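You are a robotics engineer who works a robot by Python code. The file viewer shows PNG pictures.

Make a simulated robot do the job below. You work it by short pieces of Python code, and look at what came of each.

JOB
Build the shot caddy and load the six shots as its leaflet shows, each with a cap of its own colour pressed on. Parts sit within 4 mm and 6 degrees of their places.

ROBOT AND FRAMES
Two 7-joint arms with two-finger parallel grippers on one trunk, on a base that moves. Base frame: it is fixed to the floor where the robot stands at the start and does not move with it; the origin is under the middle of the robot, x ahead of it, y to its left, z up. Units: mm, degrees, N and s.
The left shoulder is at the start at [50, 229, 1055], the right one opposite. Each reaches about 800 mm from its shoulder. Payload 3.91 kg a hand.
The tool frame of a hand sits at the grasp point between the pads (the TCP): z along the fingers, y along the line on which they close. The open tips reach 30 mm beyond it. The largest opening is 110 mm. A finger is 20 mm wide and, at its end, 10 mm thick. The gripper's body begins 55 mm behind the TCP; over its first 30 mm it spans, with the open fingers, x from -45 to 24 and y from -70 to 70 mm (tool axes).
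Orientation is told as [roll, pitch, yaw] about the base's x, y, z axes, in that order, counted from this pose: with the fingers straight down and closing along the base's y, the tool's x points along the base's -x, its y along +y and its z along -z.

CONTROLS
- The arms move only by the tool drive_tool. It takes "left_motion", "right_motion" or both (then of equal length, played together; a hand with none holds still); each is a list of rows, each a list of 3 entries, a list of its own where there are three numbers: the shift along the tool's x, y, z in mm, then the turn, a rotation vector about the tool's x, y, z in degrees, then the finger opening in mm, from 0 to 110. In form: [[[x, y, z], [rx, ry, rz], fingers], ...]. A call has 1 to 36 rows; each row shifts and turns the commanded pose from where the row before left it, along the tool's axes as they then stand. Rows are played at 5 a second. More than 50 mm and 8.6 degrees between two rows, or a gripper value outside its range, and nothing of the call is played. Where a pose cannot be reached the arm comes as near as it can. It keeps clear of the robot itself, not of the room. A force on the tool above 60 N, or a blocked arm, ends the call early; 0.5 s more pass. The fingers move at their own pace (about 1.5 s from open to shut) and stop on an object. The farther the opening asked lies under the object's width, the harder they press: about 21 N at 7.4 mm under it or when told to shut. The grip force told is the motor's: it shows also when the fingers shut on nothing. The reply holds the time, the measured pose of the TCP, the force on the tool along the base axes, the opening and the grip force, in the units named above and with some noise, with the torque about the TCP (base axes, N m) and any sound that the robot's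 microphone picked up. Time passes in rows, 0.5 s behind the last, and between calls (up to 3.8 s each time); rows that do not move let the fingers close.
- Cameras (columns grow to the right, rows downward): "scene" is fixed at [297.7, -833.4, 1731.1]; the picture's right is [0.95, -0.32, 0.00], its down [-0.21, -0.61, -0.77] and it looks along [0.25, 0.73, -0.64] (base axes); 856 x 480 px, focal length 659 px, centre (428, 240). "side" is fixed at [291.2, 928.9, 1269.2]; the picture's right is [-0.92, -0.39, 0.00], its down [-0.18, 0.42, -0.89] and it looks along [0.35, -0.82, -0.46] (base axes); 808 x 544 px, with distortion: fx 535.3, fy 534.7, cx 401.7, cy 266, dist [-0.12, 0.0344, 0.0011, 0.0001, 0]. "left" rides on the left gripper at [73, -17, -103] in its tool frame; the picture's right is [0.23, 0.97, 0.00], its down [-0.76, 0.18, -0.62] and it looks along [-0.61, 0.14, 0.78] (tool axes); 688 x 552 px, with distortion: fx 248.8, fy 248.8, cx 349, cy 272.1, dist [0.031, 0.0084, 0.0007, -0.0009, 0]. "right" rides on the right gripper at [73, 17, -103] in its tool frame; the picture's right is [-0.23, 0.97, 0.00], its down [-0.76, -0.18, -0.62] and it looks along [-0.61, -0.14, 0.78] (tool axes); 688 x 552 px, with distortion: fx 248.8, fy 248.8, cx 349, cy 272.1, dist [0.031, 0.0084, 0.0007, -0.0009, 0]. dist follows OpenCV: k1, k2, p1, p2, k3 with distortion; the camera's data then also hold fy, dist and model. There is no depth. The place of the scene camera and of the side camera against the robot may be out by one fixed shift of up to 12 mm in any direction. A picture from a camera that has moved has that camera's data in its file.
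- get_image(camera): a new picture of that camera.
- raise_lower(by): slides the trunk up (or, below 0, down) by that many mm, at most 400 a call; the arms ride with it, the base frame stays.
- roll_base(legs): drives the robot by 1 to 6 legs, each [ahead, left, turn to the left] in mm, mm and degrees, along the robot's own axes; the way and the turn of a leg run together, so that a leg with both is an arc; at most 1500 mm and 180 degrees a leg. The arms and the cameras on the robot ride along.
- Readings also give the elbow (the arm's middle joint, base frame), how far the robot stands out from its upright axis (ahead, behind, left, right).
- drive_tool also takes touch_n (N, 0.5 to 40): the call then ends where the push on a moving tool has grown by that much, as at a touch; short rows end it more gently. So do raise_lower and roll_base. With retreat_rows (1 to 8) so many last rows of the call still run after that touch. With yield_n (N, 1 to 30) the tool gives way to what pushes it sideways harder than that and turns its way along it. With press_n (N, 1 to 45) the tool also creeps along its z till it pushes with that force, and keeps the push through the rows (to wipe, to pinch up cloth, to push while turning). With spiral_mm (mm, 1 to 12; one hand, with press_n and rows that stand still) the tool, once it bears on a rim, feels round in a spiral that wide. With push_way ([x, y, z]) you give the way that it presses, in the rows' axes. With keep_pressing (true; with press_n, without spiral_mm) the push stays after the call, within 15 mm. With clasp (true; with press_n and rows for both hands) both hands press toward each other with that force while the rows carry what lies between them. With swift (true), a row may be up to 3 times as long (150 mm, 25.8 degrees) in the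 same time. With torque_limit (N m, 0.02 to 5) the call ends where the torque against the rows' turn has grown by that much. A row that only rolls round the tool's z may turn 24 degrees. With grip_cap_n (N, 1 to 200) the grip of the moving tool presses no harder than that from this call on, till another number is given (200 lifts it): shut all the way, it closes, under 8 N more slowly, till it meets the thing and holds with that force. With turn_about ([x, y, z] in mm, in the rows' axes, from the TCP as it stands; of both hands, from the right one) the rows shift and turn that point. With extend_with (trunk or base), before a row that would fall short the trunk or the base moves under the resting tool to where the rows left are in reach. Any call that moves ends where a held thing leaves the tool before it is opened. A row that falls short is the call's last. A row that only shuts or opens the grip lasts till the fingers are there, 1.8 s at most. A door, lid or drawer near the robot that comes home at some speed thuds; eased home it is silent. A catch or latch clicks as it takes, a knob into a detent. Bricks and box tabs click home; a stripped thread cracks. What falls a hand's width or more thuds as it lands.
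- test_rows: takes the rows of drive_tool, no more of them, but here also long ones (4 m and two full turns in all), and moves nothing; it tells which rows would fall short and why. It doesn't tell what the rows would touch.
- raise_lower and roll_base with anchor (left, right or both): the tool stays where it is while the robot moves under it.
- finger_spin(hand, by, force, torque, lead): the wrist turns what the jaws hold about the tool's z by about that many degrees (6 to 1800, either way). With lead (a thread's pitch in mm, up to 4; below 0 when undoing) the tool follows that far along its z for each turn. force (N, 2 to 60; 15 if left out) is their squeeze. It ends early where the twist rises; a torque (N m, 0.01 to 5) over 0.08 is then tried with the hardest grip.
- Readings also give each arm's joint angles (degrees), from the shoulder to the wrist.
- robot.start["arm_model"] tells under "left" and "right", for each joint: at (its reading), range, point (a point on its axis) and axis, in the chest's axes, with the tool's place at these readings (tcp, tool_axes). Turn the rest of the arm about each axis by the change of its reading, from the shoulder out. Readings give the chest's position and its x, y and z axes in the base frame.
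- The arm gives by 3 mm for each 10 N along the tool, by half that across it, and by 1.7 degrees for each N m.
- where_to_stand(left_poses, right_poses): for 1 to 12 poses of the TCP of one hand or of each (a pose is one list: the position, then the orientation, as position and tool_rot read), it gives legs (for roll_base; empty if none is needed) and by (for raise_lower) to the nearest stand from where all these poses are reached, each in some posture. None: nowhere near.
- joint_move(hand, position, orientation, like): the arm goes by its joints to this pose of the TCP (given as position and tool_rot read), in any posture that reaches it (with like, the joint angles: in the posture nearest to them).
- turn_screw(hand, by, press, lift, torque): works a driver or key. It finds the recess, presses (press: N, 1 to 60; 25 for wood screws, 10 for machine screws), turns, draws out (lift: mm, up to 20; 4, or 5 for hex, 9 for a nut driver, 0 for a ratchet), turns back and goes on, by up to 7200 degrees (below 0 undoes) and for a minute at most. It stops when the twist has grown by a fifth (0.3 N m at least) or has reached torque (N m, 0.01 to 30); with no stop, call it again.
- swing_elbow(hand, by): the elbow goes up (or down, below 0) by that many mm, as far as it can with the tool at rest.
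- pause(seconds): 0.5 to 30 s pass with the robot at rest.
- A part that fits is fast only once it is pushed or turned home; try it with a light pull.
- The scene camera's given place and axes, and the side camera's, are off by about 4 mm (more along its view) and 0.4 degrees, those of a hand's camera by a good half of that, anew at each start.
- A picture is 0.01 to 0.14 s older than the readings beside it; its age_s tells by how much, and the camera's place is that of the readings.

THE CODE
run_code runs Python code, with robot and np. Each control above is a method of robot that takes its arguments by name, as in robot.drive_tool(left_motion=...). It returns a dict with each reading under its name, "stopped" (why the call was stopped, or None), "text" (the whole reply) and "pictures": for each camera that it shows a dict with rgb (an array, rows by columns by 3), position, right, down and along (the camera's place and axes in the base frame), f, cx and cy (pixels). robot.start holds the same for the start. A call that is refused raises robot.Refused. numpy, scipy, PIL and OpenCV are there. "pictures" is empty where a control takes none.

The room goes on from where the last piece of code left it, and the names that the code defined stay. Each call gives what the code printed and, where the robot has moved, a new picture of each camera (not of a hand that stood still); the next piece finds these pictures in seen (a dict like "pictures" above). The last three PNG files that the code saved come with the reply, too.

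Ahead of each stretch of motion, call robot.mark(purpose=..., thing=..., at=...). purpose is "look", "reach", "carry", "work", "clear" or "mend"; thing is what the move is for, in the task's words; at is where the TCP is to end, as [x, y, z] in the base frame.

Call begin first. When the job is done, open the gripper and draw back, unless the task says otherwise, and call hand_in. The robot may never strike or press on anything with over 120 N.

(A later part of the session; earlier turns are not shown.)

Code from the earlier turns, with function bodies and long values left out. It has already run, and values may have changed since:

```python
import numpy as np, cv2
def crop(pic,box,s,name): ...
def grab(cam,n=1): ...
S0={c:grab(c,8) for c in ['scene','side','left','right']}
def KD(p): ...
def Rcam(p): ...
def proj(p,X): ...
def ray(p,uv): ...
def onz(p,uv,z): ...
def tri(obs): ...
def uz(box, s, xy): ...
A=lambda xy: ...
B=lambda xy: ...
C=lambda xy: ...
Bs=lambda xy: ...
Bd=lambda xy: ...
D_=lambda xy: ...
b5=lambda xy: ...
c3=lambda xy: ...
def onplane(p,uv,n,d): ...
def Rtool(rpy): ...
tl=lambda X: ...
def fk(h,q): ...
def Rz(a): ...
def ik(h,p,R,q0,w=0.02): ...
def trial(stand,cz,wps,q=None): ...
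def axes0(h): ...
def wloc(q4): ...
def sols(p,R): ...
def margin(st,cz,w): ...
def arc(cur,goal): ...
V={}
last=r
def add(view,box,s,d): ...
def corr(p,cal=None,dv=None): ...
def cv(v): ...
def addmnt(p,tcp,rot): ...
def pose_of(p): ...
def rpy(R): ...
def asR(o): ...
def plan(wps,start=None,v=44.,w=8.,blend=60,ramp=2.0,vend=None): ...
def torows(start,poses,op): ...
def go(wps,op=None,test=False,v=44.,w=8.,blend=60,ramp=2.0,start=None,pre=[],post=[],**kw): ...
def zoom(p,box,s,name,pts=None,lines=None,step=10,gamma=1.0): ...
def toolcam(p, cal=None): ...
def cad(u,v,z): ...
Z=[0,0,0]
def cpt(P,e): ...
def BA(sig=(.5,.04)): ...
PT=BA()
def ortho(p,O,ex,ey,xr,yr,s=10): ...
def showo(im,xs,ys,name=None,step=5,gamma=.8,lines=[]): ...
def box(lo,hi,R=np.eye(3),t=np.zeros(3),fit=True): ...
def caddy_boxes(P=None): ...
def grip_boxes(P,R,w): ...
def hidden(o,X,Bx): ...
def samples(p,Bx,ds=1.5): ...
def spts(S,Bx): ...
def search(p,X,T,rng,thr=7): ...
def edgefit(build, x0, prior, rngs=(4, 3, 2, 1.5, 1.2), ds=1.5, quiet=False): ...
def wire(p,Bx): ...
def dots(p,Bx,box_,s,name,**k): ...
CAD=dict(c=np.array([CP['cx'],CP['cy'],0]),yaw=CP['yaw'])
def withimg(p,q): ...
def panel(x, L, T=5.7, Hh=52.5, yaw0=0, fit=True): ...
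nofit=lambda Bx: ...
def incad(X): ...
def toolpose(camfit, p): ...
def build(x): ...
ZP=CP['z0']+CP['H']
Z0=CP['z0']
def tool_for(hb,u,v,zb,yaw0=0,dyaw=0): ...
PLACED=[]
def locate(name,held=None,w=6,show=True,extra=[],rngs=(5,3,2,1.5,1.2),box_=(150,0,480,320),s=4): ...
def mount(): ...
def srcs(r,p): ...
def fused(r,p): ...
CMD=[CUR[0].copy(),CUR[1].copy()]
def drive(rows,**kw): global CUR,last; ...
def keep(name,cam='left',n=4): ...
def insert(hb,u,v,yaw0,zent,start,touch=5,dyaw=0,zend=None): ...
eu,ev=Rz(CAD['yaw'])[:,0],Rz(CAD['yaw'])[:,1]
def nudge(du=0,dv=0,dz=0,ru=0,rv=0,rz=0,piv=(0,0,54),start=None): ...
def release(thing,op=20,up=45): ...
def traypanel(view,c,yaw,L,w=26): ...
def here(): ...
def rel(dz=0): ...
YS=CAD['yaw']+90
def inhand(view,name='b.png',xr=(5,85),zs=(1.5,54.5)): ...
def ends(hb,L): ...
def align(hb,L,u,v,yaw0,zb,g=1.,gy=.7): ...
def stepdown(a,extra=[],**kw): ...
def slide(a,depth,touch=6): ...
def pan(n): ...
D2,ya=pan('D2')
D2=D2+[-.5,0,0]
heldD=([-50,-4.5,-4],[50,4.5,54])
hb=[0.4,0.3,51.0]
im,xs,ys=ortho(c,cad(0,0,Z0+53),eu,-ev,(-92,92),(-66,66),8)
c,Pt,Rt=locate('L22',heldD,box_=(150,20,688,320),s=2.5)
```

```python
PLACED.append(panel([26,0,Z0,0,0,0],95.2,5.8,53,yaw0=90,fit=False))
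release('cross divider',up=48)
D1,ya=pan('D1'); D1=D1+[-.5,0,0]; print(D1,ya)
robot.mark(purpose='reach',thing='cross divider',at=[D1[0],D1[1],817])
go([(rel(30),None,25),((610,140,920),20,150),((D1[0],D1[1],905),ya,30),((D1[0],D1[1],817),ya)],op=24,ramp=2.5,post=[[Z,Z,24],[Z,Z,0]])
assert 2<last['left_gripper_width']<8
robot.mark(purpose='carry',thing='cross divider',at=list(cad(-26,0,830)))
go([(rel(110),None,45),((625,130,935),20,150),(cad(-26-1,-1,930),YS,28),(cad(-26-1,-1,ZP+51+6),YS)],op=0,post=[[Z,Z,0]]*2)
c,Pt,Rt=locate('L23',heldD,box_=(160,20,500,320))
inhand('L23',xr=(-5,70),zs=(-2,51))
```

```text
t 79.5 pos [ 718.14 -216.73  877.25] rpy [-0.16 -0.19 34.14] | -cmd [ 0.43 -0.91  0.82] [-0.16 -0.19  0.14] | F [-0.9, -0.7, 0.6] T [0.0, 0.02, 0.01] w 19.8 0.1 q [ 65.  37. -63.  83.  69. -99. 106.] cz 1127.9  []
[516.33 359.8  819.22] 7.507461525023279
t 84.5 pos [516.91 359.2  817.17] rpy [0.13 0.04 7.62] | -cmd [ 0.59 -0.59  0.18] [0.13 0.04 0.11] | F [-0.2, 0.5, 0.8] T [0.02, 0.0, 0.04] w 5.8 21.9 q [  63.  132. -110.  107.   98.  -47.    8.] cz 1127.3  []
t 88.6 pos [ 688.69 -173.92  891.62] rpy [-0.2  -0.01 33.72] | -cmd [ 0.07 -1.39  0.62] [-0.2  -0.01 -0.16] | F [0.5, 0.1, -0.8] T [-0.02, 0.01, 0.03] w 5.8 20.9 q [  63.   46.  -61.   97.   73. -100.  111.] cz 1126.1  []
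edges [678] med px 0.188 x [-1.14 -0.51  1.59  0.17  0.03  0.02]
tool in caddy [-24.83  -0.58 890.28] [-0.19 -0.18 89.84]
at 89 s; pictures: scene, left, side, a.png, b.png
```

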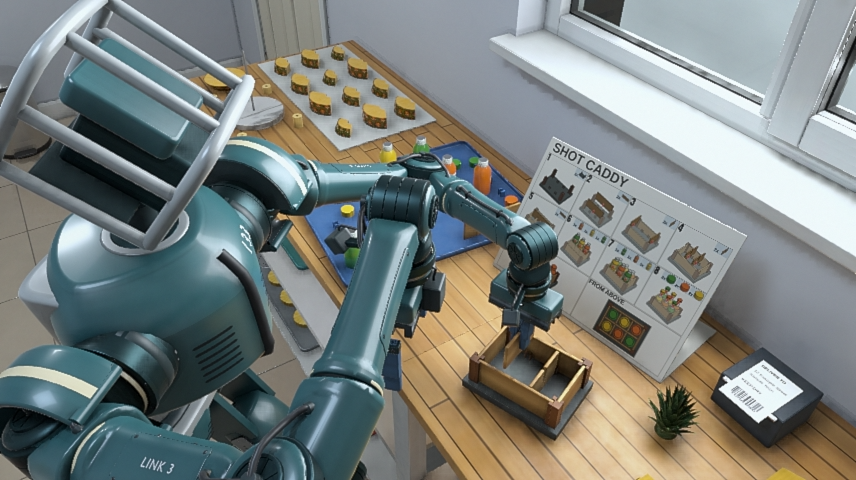

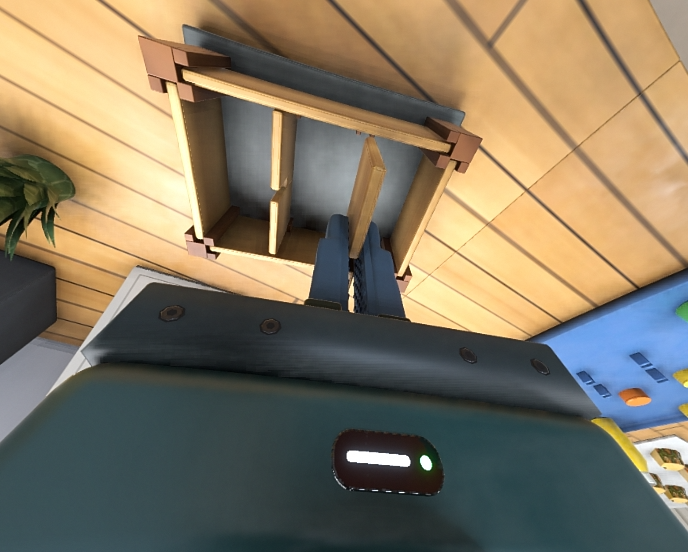

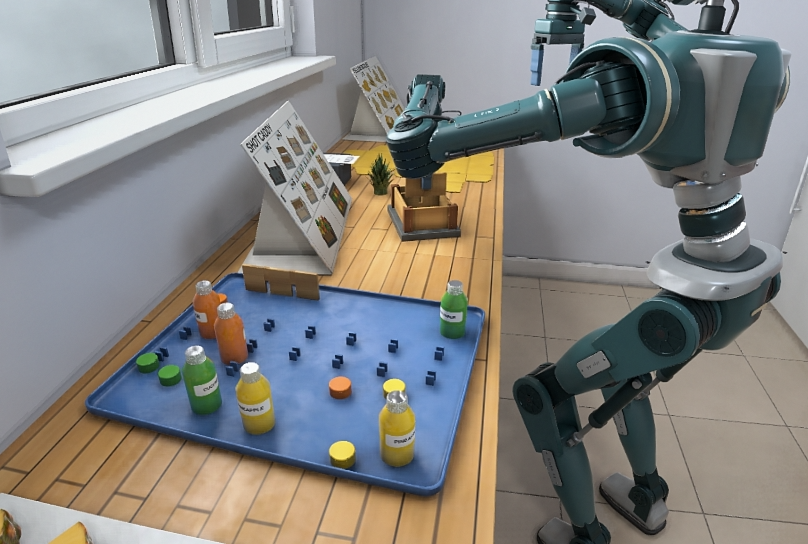

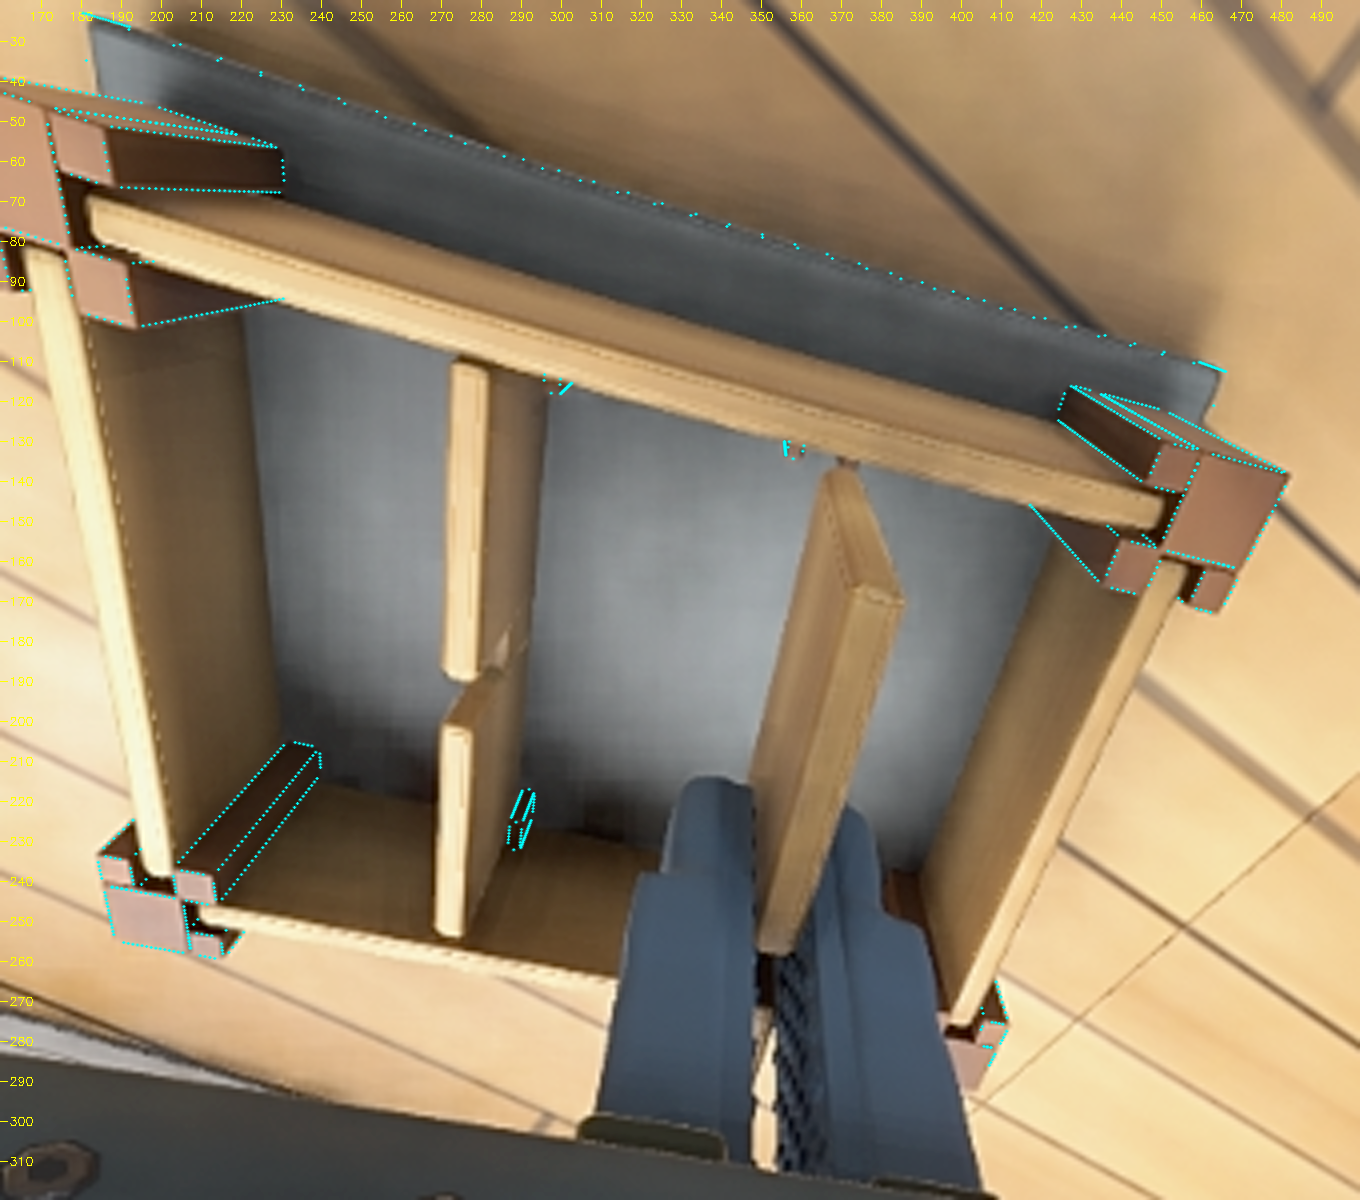

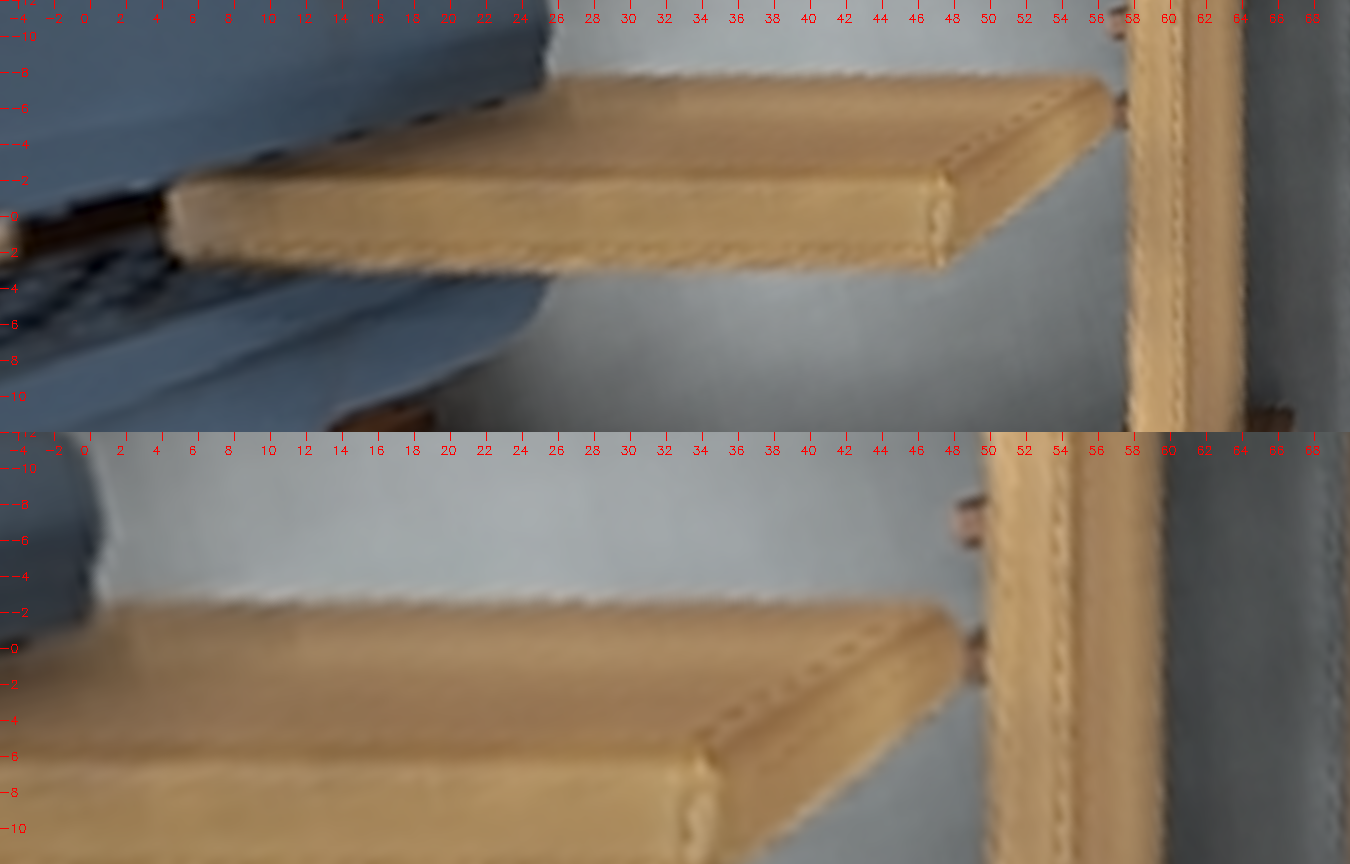

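```python
hb=[1.0,0.2,51.0]
slide(align(hb,95.2,-26.1,-.1,90,ZP+1,gy=.2),ZP+1-Z0)
c,Pt,Rt=locate('L24',heldD,box_=(50,0,588,320),s=2.5); print(ends(hb,95.2))
s=withimg(corr(V['sd']),S0['side'])
lo,hi=PT['LD_lo'],PT['LD_hi']; LD,ya=pan('LD'); print(LD,ya,np.linalg.norm(hi-lo))
showo(*ortho(corr(dict(grab('side',6),cam='side')),[LD[0],LD[1],0]+Rz(ya)@[0,2.8,0],Rz(ya)[:,0],[0,0,-1],(-85,85),(-830,-755),8),'b.png',step=5)
```

```text
ends [[-24.99 -49.01 839.12]
 [-24.86  -1.41 839.27]
 [-24.73  46.18 839.42]] dyaw 0.16
t 91.7 pos [ 689.84 -171.62  830.48] rpy [-0.18  0.03 33.78] | -cmd [ 0.82 -0.85  2.23] [-0.17  0.03 -0.13] | F [-0.8, -0.8, 2.8] T [0.03, -0.04, 0.01] w 5.8 21.5 q [ 57.  46. -63.  94.  68. -93. 109.] cz 1126.2  []
edges [556] med px 0.16000000000000003 x [-1.13  0.06  1.63 -0.02 -0.   -0.02]
tool in caddy [-26.21   1.77 829.22] [-0.17  0.05 89.89]
[[-26.35 -46.87 778.26]
 [-26.26   0.73 778.22]
 [-26.17  48.33 778.18]]
[815.91 232.36 819.9 ] 8.706406856116853 147.61991044261862
at 92 s; pictures: scene, left, side, a.png, b.png
```

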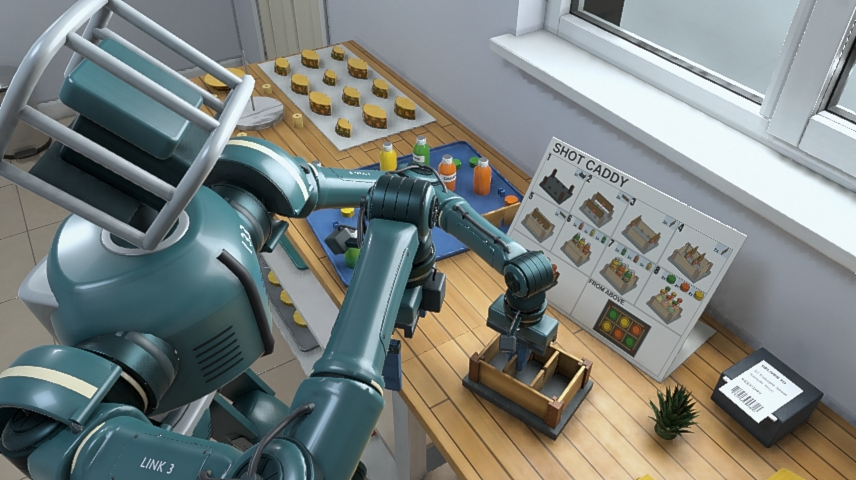

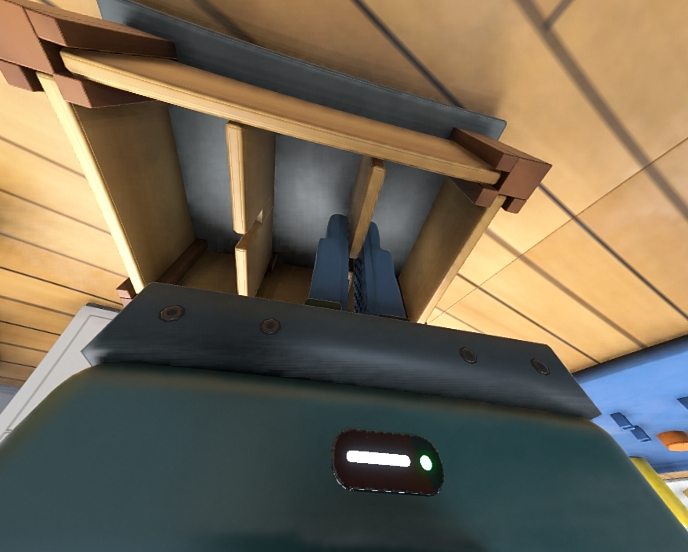

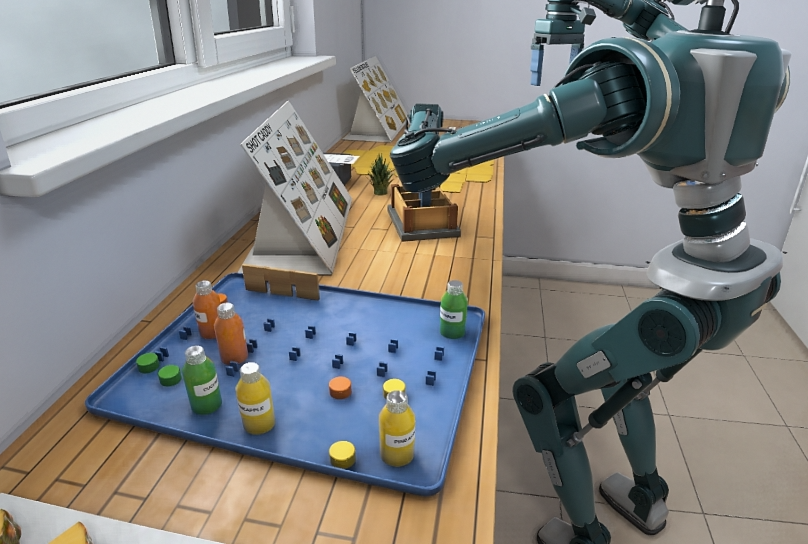

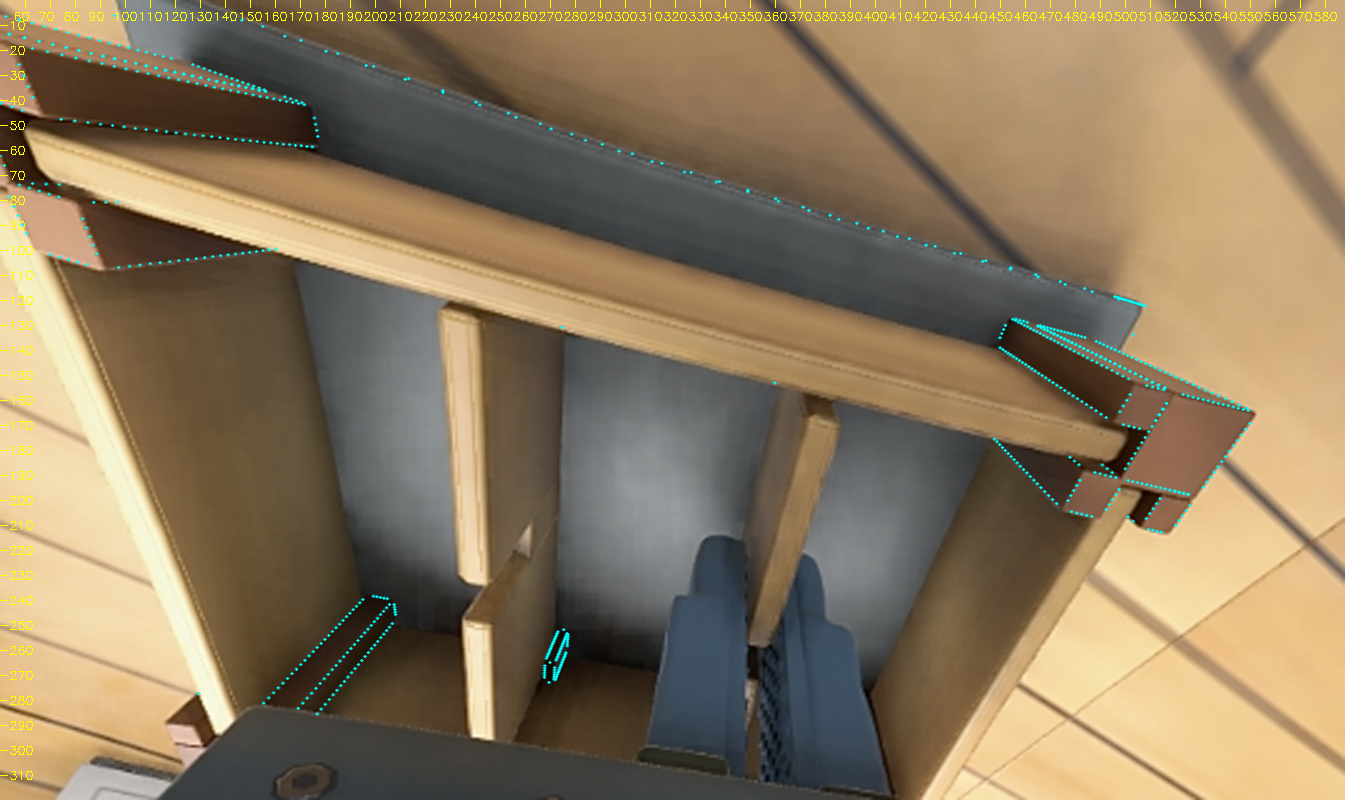

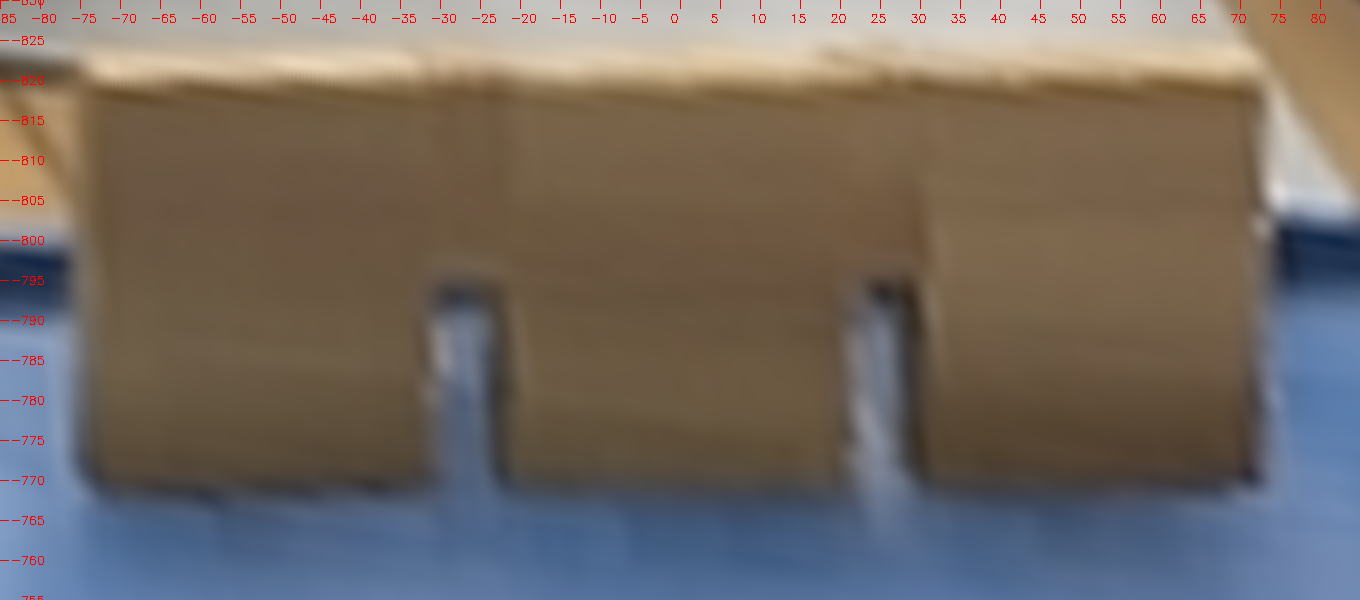

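```python
PLACED.append(panel([-26,0.5,Z0,0,0,0],95.2,5.8,53,yaw0=90,fit=False))
release('cross divider',up=48)
LD=LD+[-.8,0,0]
robot.mark(purpose='reach',thing='long divider',at=[LD[0],LD[1],819])
go([(rel(30),None,25),((655,90,920),22,120),((725,235,915),12,70),((LD[0],LD[1],900),ya,28),((LD[0],LD[1],819),ya)],op=24,ramp=2.5,post=[[Z,Z,24],[Z,Z,0]])
assert 2<last['left_gripper_width']<8
robot.mark(purpose='carry',thing='long divider',at=list(cad(0,0,831)))
go([(rel(90),None,40),((715,228,925),3,70),((650,70,930),-25,120),(cad(0,0,930),CAD['yaw'],28),(cad(0,0,ZP+53+7),CAD['yaw'])],op=0,post=[[Z,Z,0]]*2)
heldLD=([-77,-4.5,-2],[77,4.5,55])
c,Pt,Rt=locate('L25',heldLD,box_=(200,0,560,330))
inhand('L25',xr=(5,85),zs=(0,53))
im,xs,ys=ortho(c,cad(0,0,Z0+53),eu,-ev,(-92,92),(-66,66),8)
showo(im,xs,ys,'c.png',step=10)
```

```text
t 93.1 pos [ 687.78 -170.79  878.47] rpy [-0.17 -0.03 33.81] | -cmd [-1.24 -0.02  2.21] [-0.17 -0.03 -0.1 ] | F [-0.1, 0.0, -0.6] T [-0.03, 0.01, 0.0] w 19.4 0.2 q [ 61.  46. -61.  97.  71. -99. 110.] cz 1126.1  []
t 97.6 pos [815.08 232.63 819.38] rpy [-0.14  0.21  8.86] | -cmd [-0.03  0.28  0.38] [-0.14  0.21  0.15] | F [0.9, -0.2, 0.4] T [0.01, 0.0, 0.01] w 5.6 21.0 q [ 45.  80. -59.  60.  90. -75.  19.] cz 1127.6  []
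t 101.5 pos [ 704.83 -196.89  895.2 ] rpy [  0.12  -0.04 -56.2 ] | -cmd [ 0.33 -2.5   1.2 ] [ 0.12 -0.04 -0.08] | F [-0.1, 0.5, -0.9] T [-0.01, 0.0, 0.05] w 5.5 20.7 q [  64.   41.  -61.   90.   70. -101.   18.] cz 1129.4  []
edges [649] med px 0.196 x [ 1.9  -0.71  0.79 -0.03 -0.04 -0.  ]
tool in caddy [  1.68   0.8  894.1 ] [ 0.15  0.   -0.05]
at 102 s; pictures: scene, left, side, a.png, b.png, c.png
```

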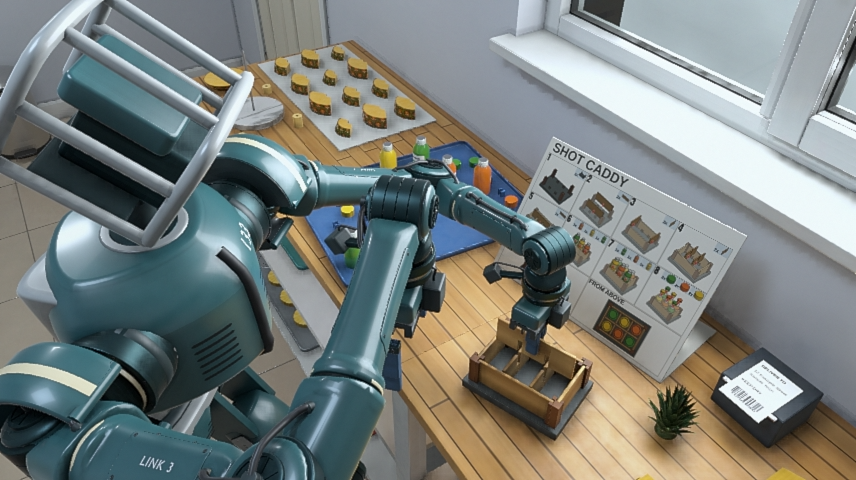

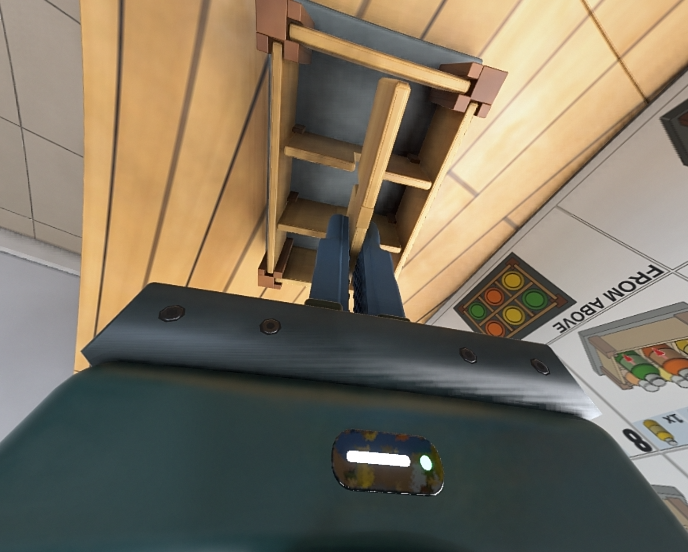

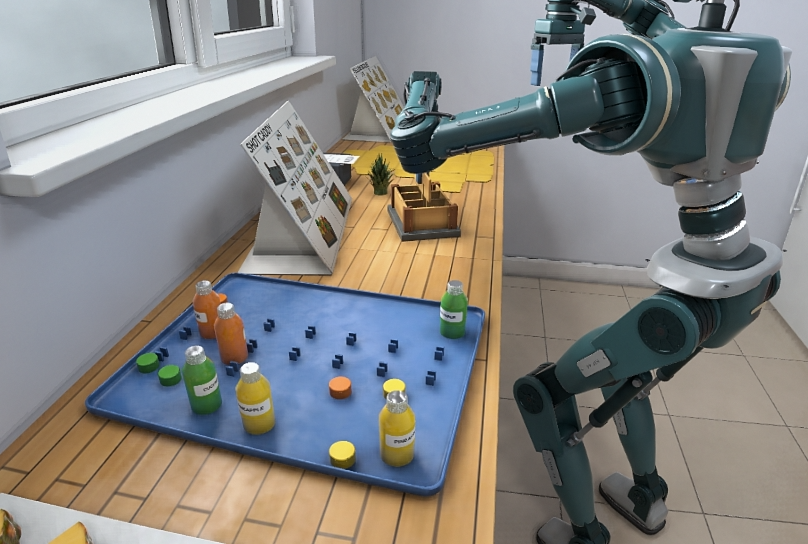

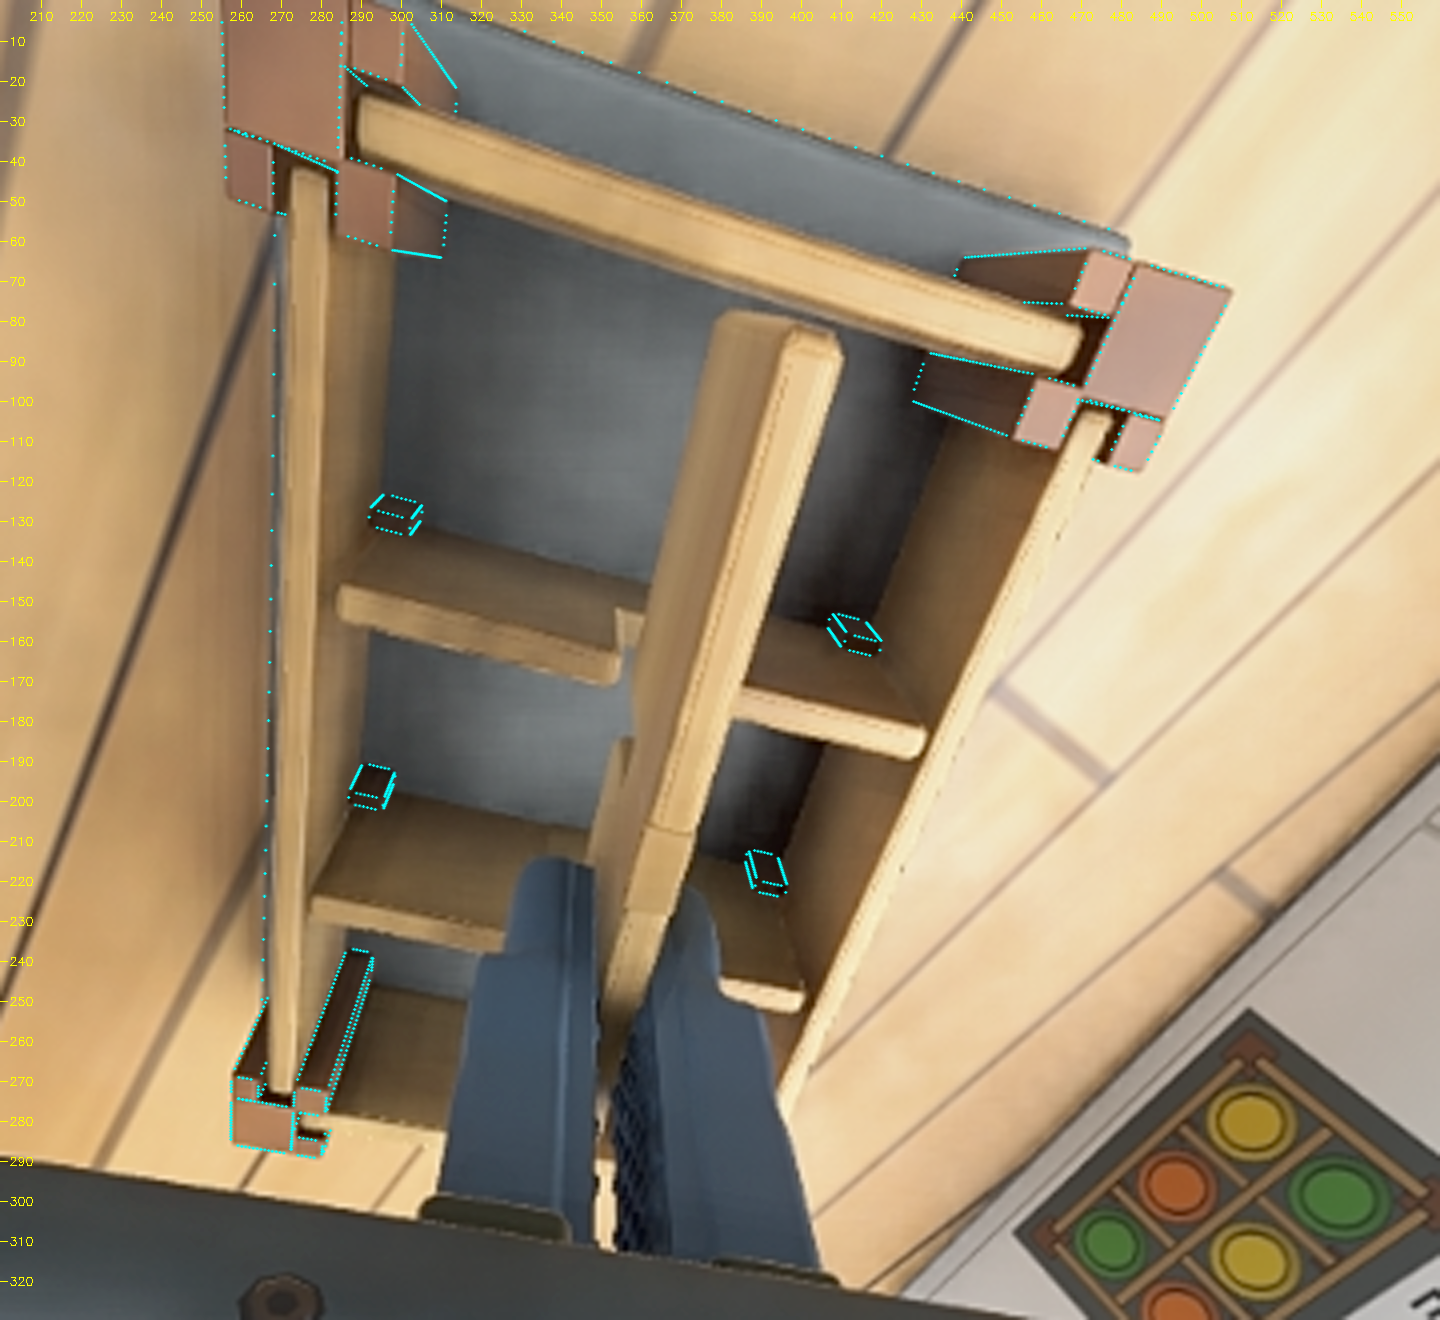

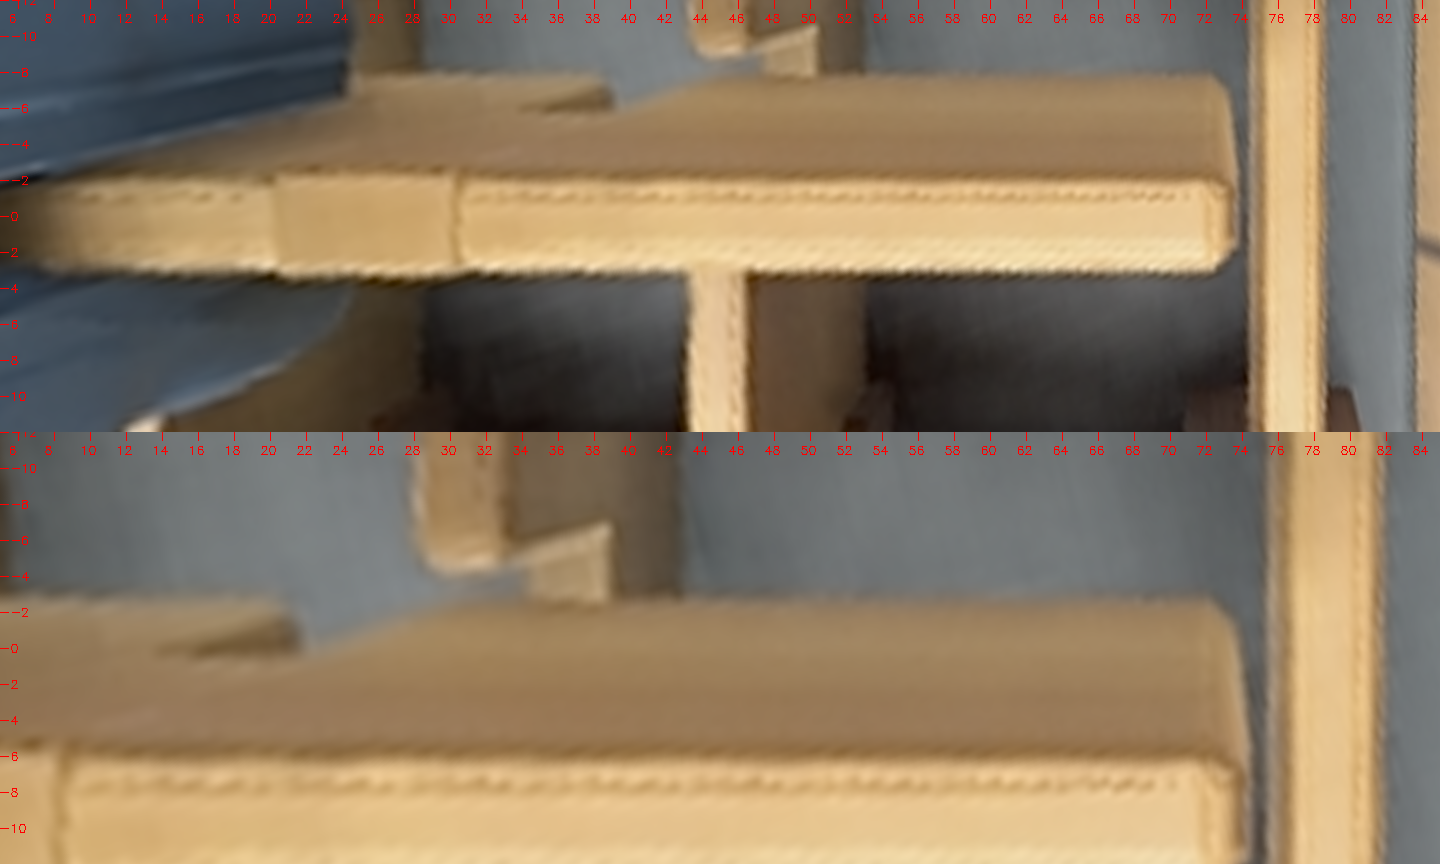

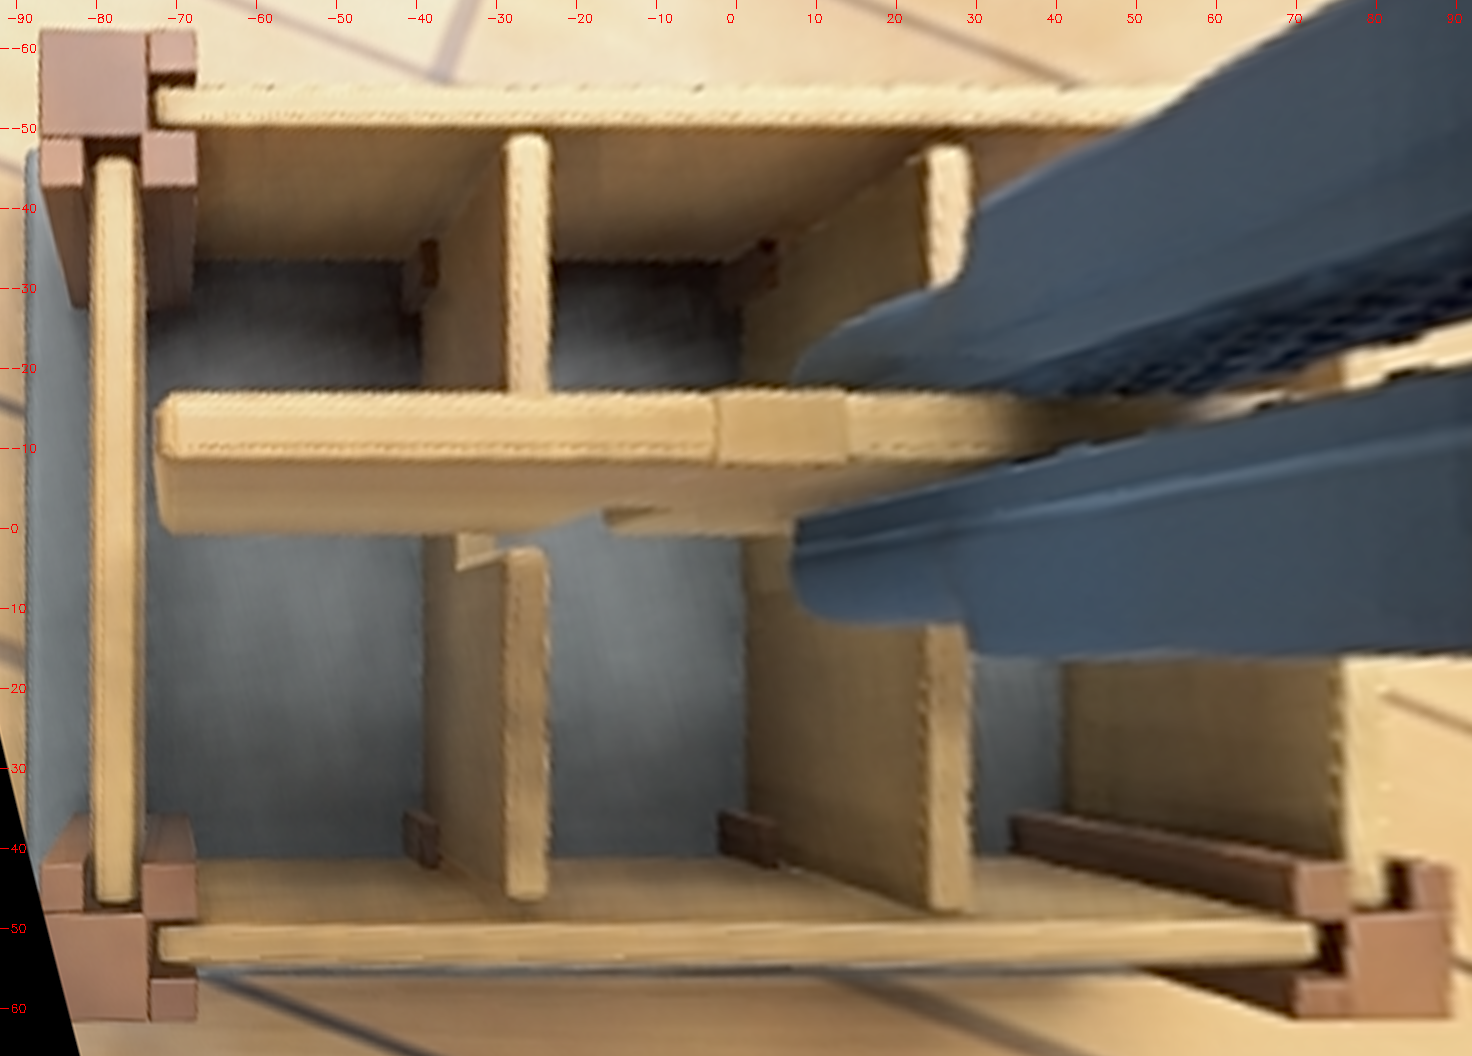

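```python
hb=[-0.2,0.3,53.0]
a=align(hb,147.4,0.35,0.9,-0.45,ZP+1.5,gy=1.)
slide(a,ZP+1.5-Z0)
c,Pt,Rt=locate('L26',heldLD,box_=(150,0,600,330),s=3); print(ends(hb,147.4))
```

```text
ends [[-71.82   1.3  841.11]
 [  1.88   1.24 841.11]
 [ 75.58   1.17 841.1 ]] dyaw -0.4
t 104.8 pos [ 703.75 -195.36  832.48] rpy [  0.17   0.07 -56.61] | -cmd [ 0.38 -2.05  3.06] [ 0.17  0.07 -0.09] | F [-0.3, 0.3, 3.3] T [0.14, 0.1, 0.03] w 5.5 21.2 q [ 60.  41. -65.  88.  67. -93.  16.] cz 1128.0  []
edges [391] med px 0.22799999999999998 x [ 1.25  0.11  1.29 -0.21 -0.02 -0.14]
tool in caddy [  0.6    0.23 831.28] [ 0.22  0.29 -0.59]
[[-73.15   1.49 778.66]
 [  0.54   0.73 778.28]
 [ 74.24  -0.02 777.91]]
at 105 s; pictures: scene, left, side, a.png
```

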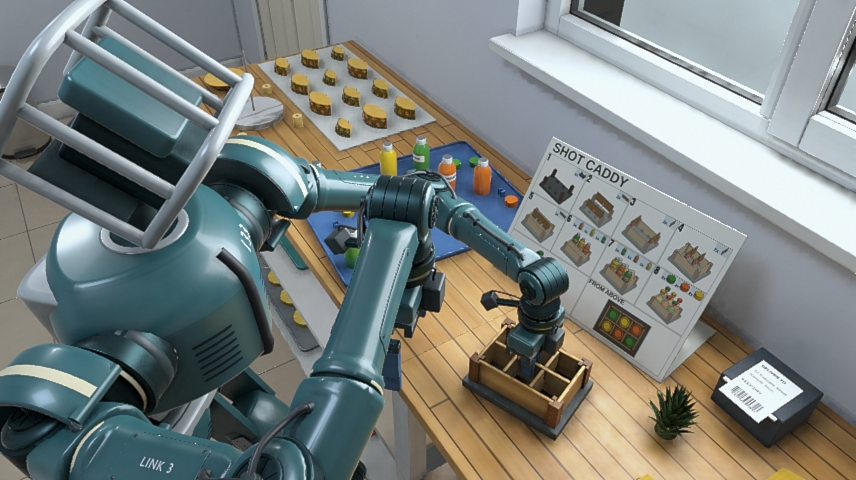

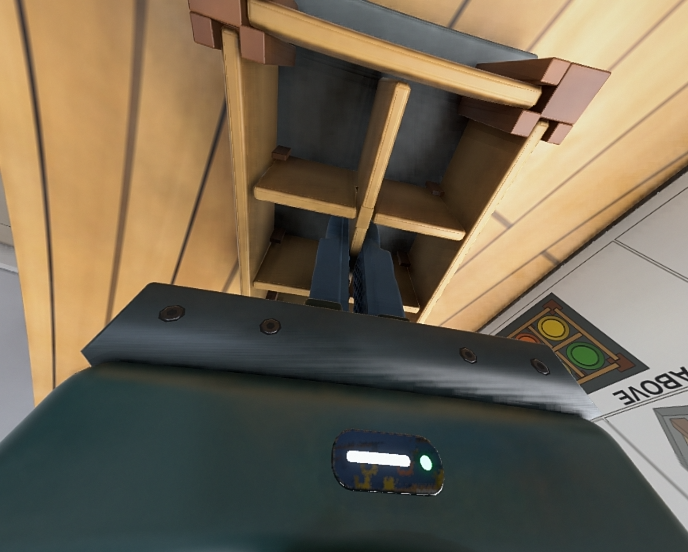

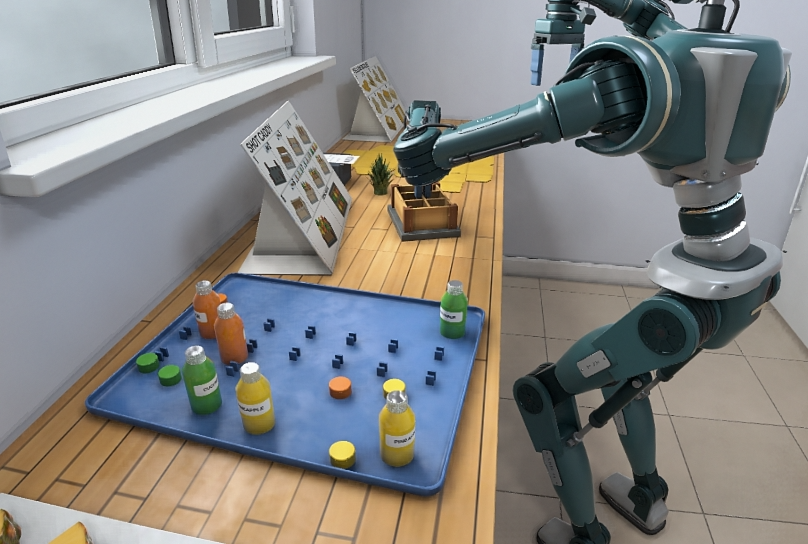

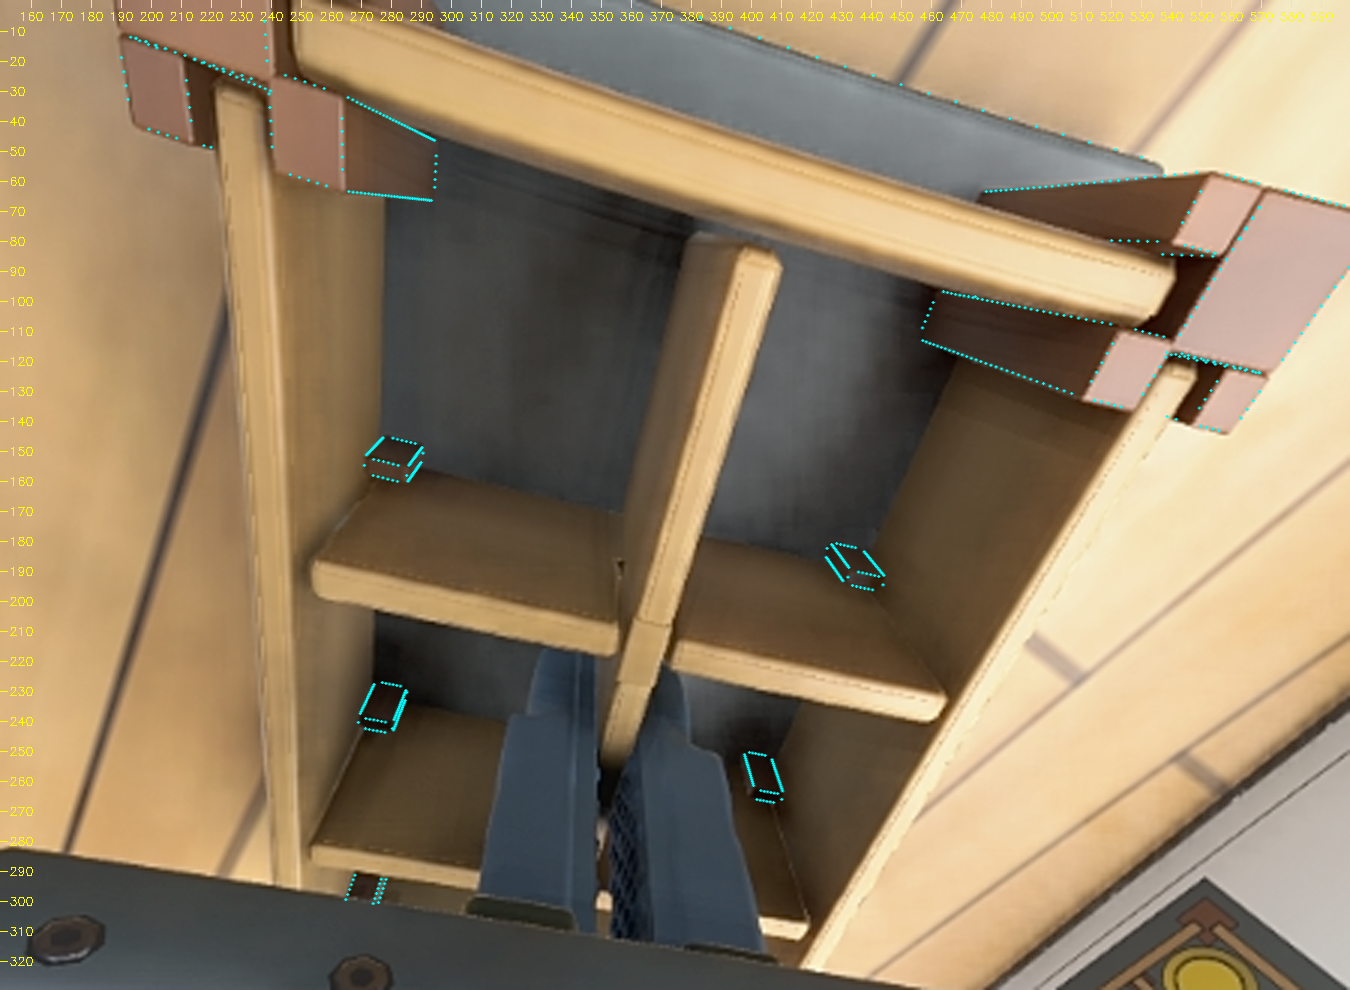

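```python
PLACED.append(panel([0.4,0.7,Z0,0,0,-.5],147.4,5.8,53,fit=False))
def circ(c,r,n=48): a=np.linspace(0,2*np.pi,n); return np.array(c)+np.c_[r*np.cos(a),r*np.sin(a),0*a]
sdn=corr(dict(grab('side',8),cam='side'))
for k in ['G1','Y1','Y2','G2','O1','O2','capY1','capY2','capO1','capO2','capG1','capG2']: print(k,PT[k])
def bl_(c,rn=11,rb=20.5,zt=858.5,zn=846,zs=833,zb=766): return [circ([c[0],c[1],z],r) for z,r in[(zt,rn),(zn,rn),(zs,rb),(zb,rb)]]
a=zoom(sdn,(320,375,430,475),9,'a.png',lines=bl_(PT['Y1'])+[circ([*PT['capY1'][:2],z],14.5) for z in(766,782)])
zoom(cv('L7'),(390,135,510,260),8,'b.png',lines=bl_(PT['Y2']))
zoom(cv('L14'),(480,100,688,360),5,'c.png',lines=bl_(PT['Y2'])+[circ([*PT['capO1'][:2],z],14.5) for z in(766,782)])
```

```text
G1 [491.31 223.47 857.49]
Y1 [470.22 498.63 858.1 ]
Y2 [655.13 522.12 858.43]
G2 [742.75 522.57 858.55]
O1 [774.76 420.66 858.42]
O2 [850.79 381.28 859.84]
capY1 [527.97 529.68 782.03]
capY2 [517.82 399.39 782.56]
capO1 [588.35 424.38 781.51]
capO2 [896.98 307.15 783.  ]
capG1 [828.04 502.58 781.97]
capG2 [880.56 494.09 781.72]
at 105 s; pictures: a.png, b.png, c.png
```

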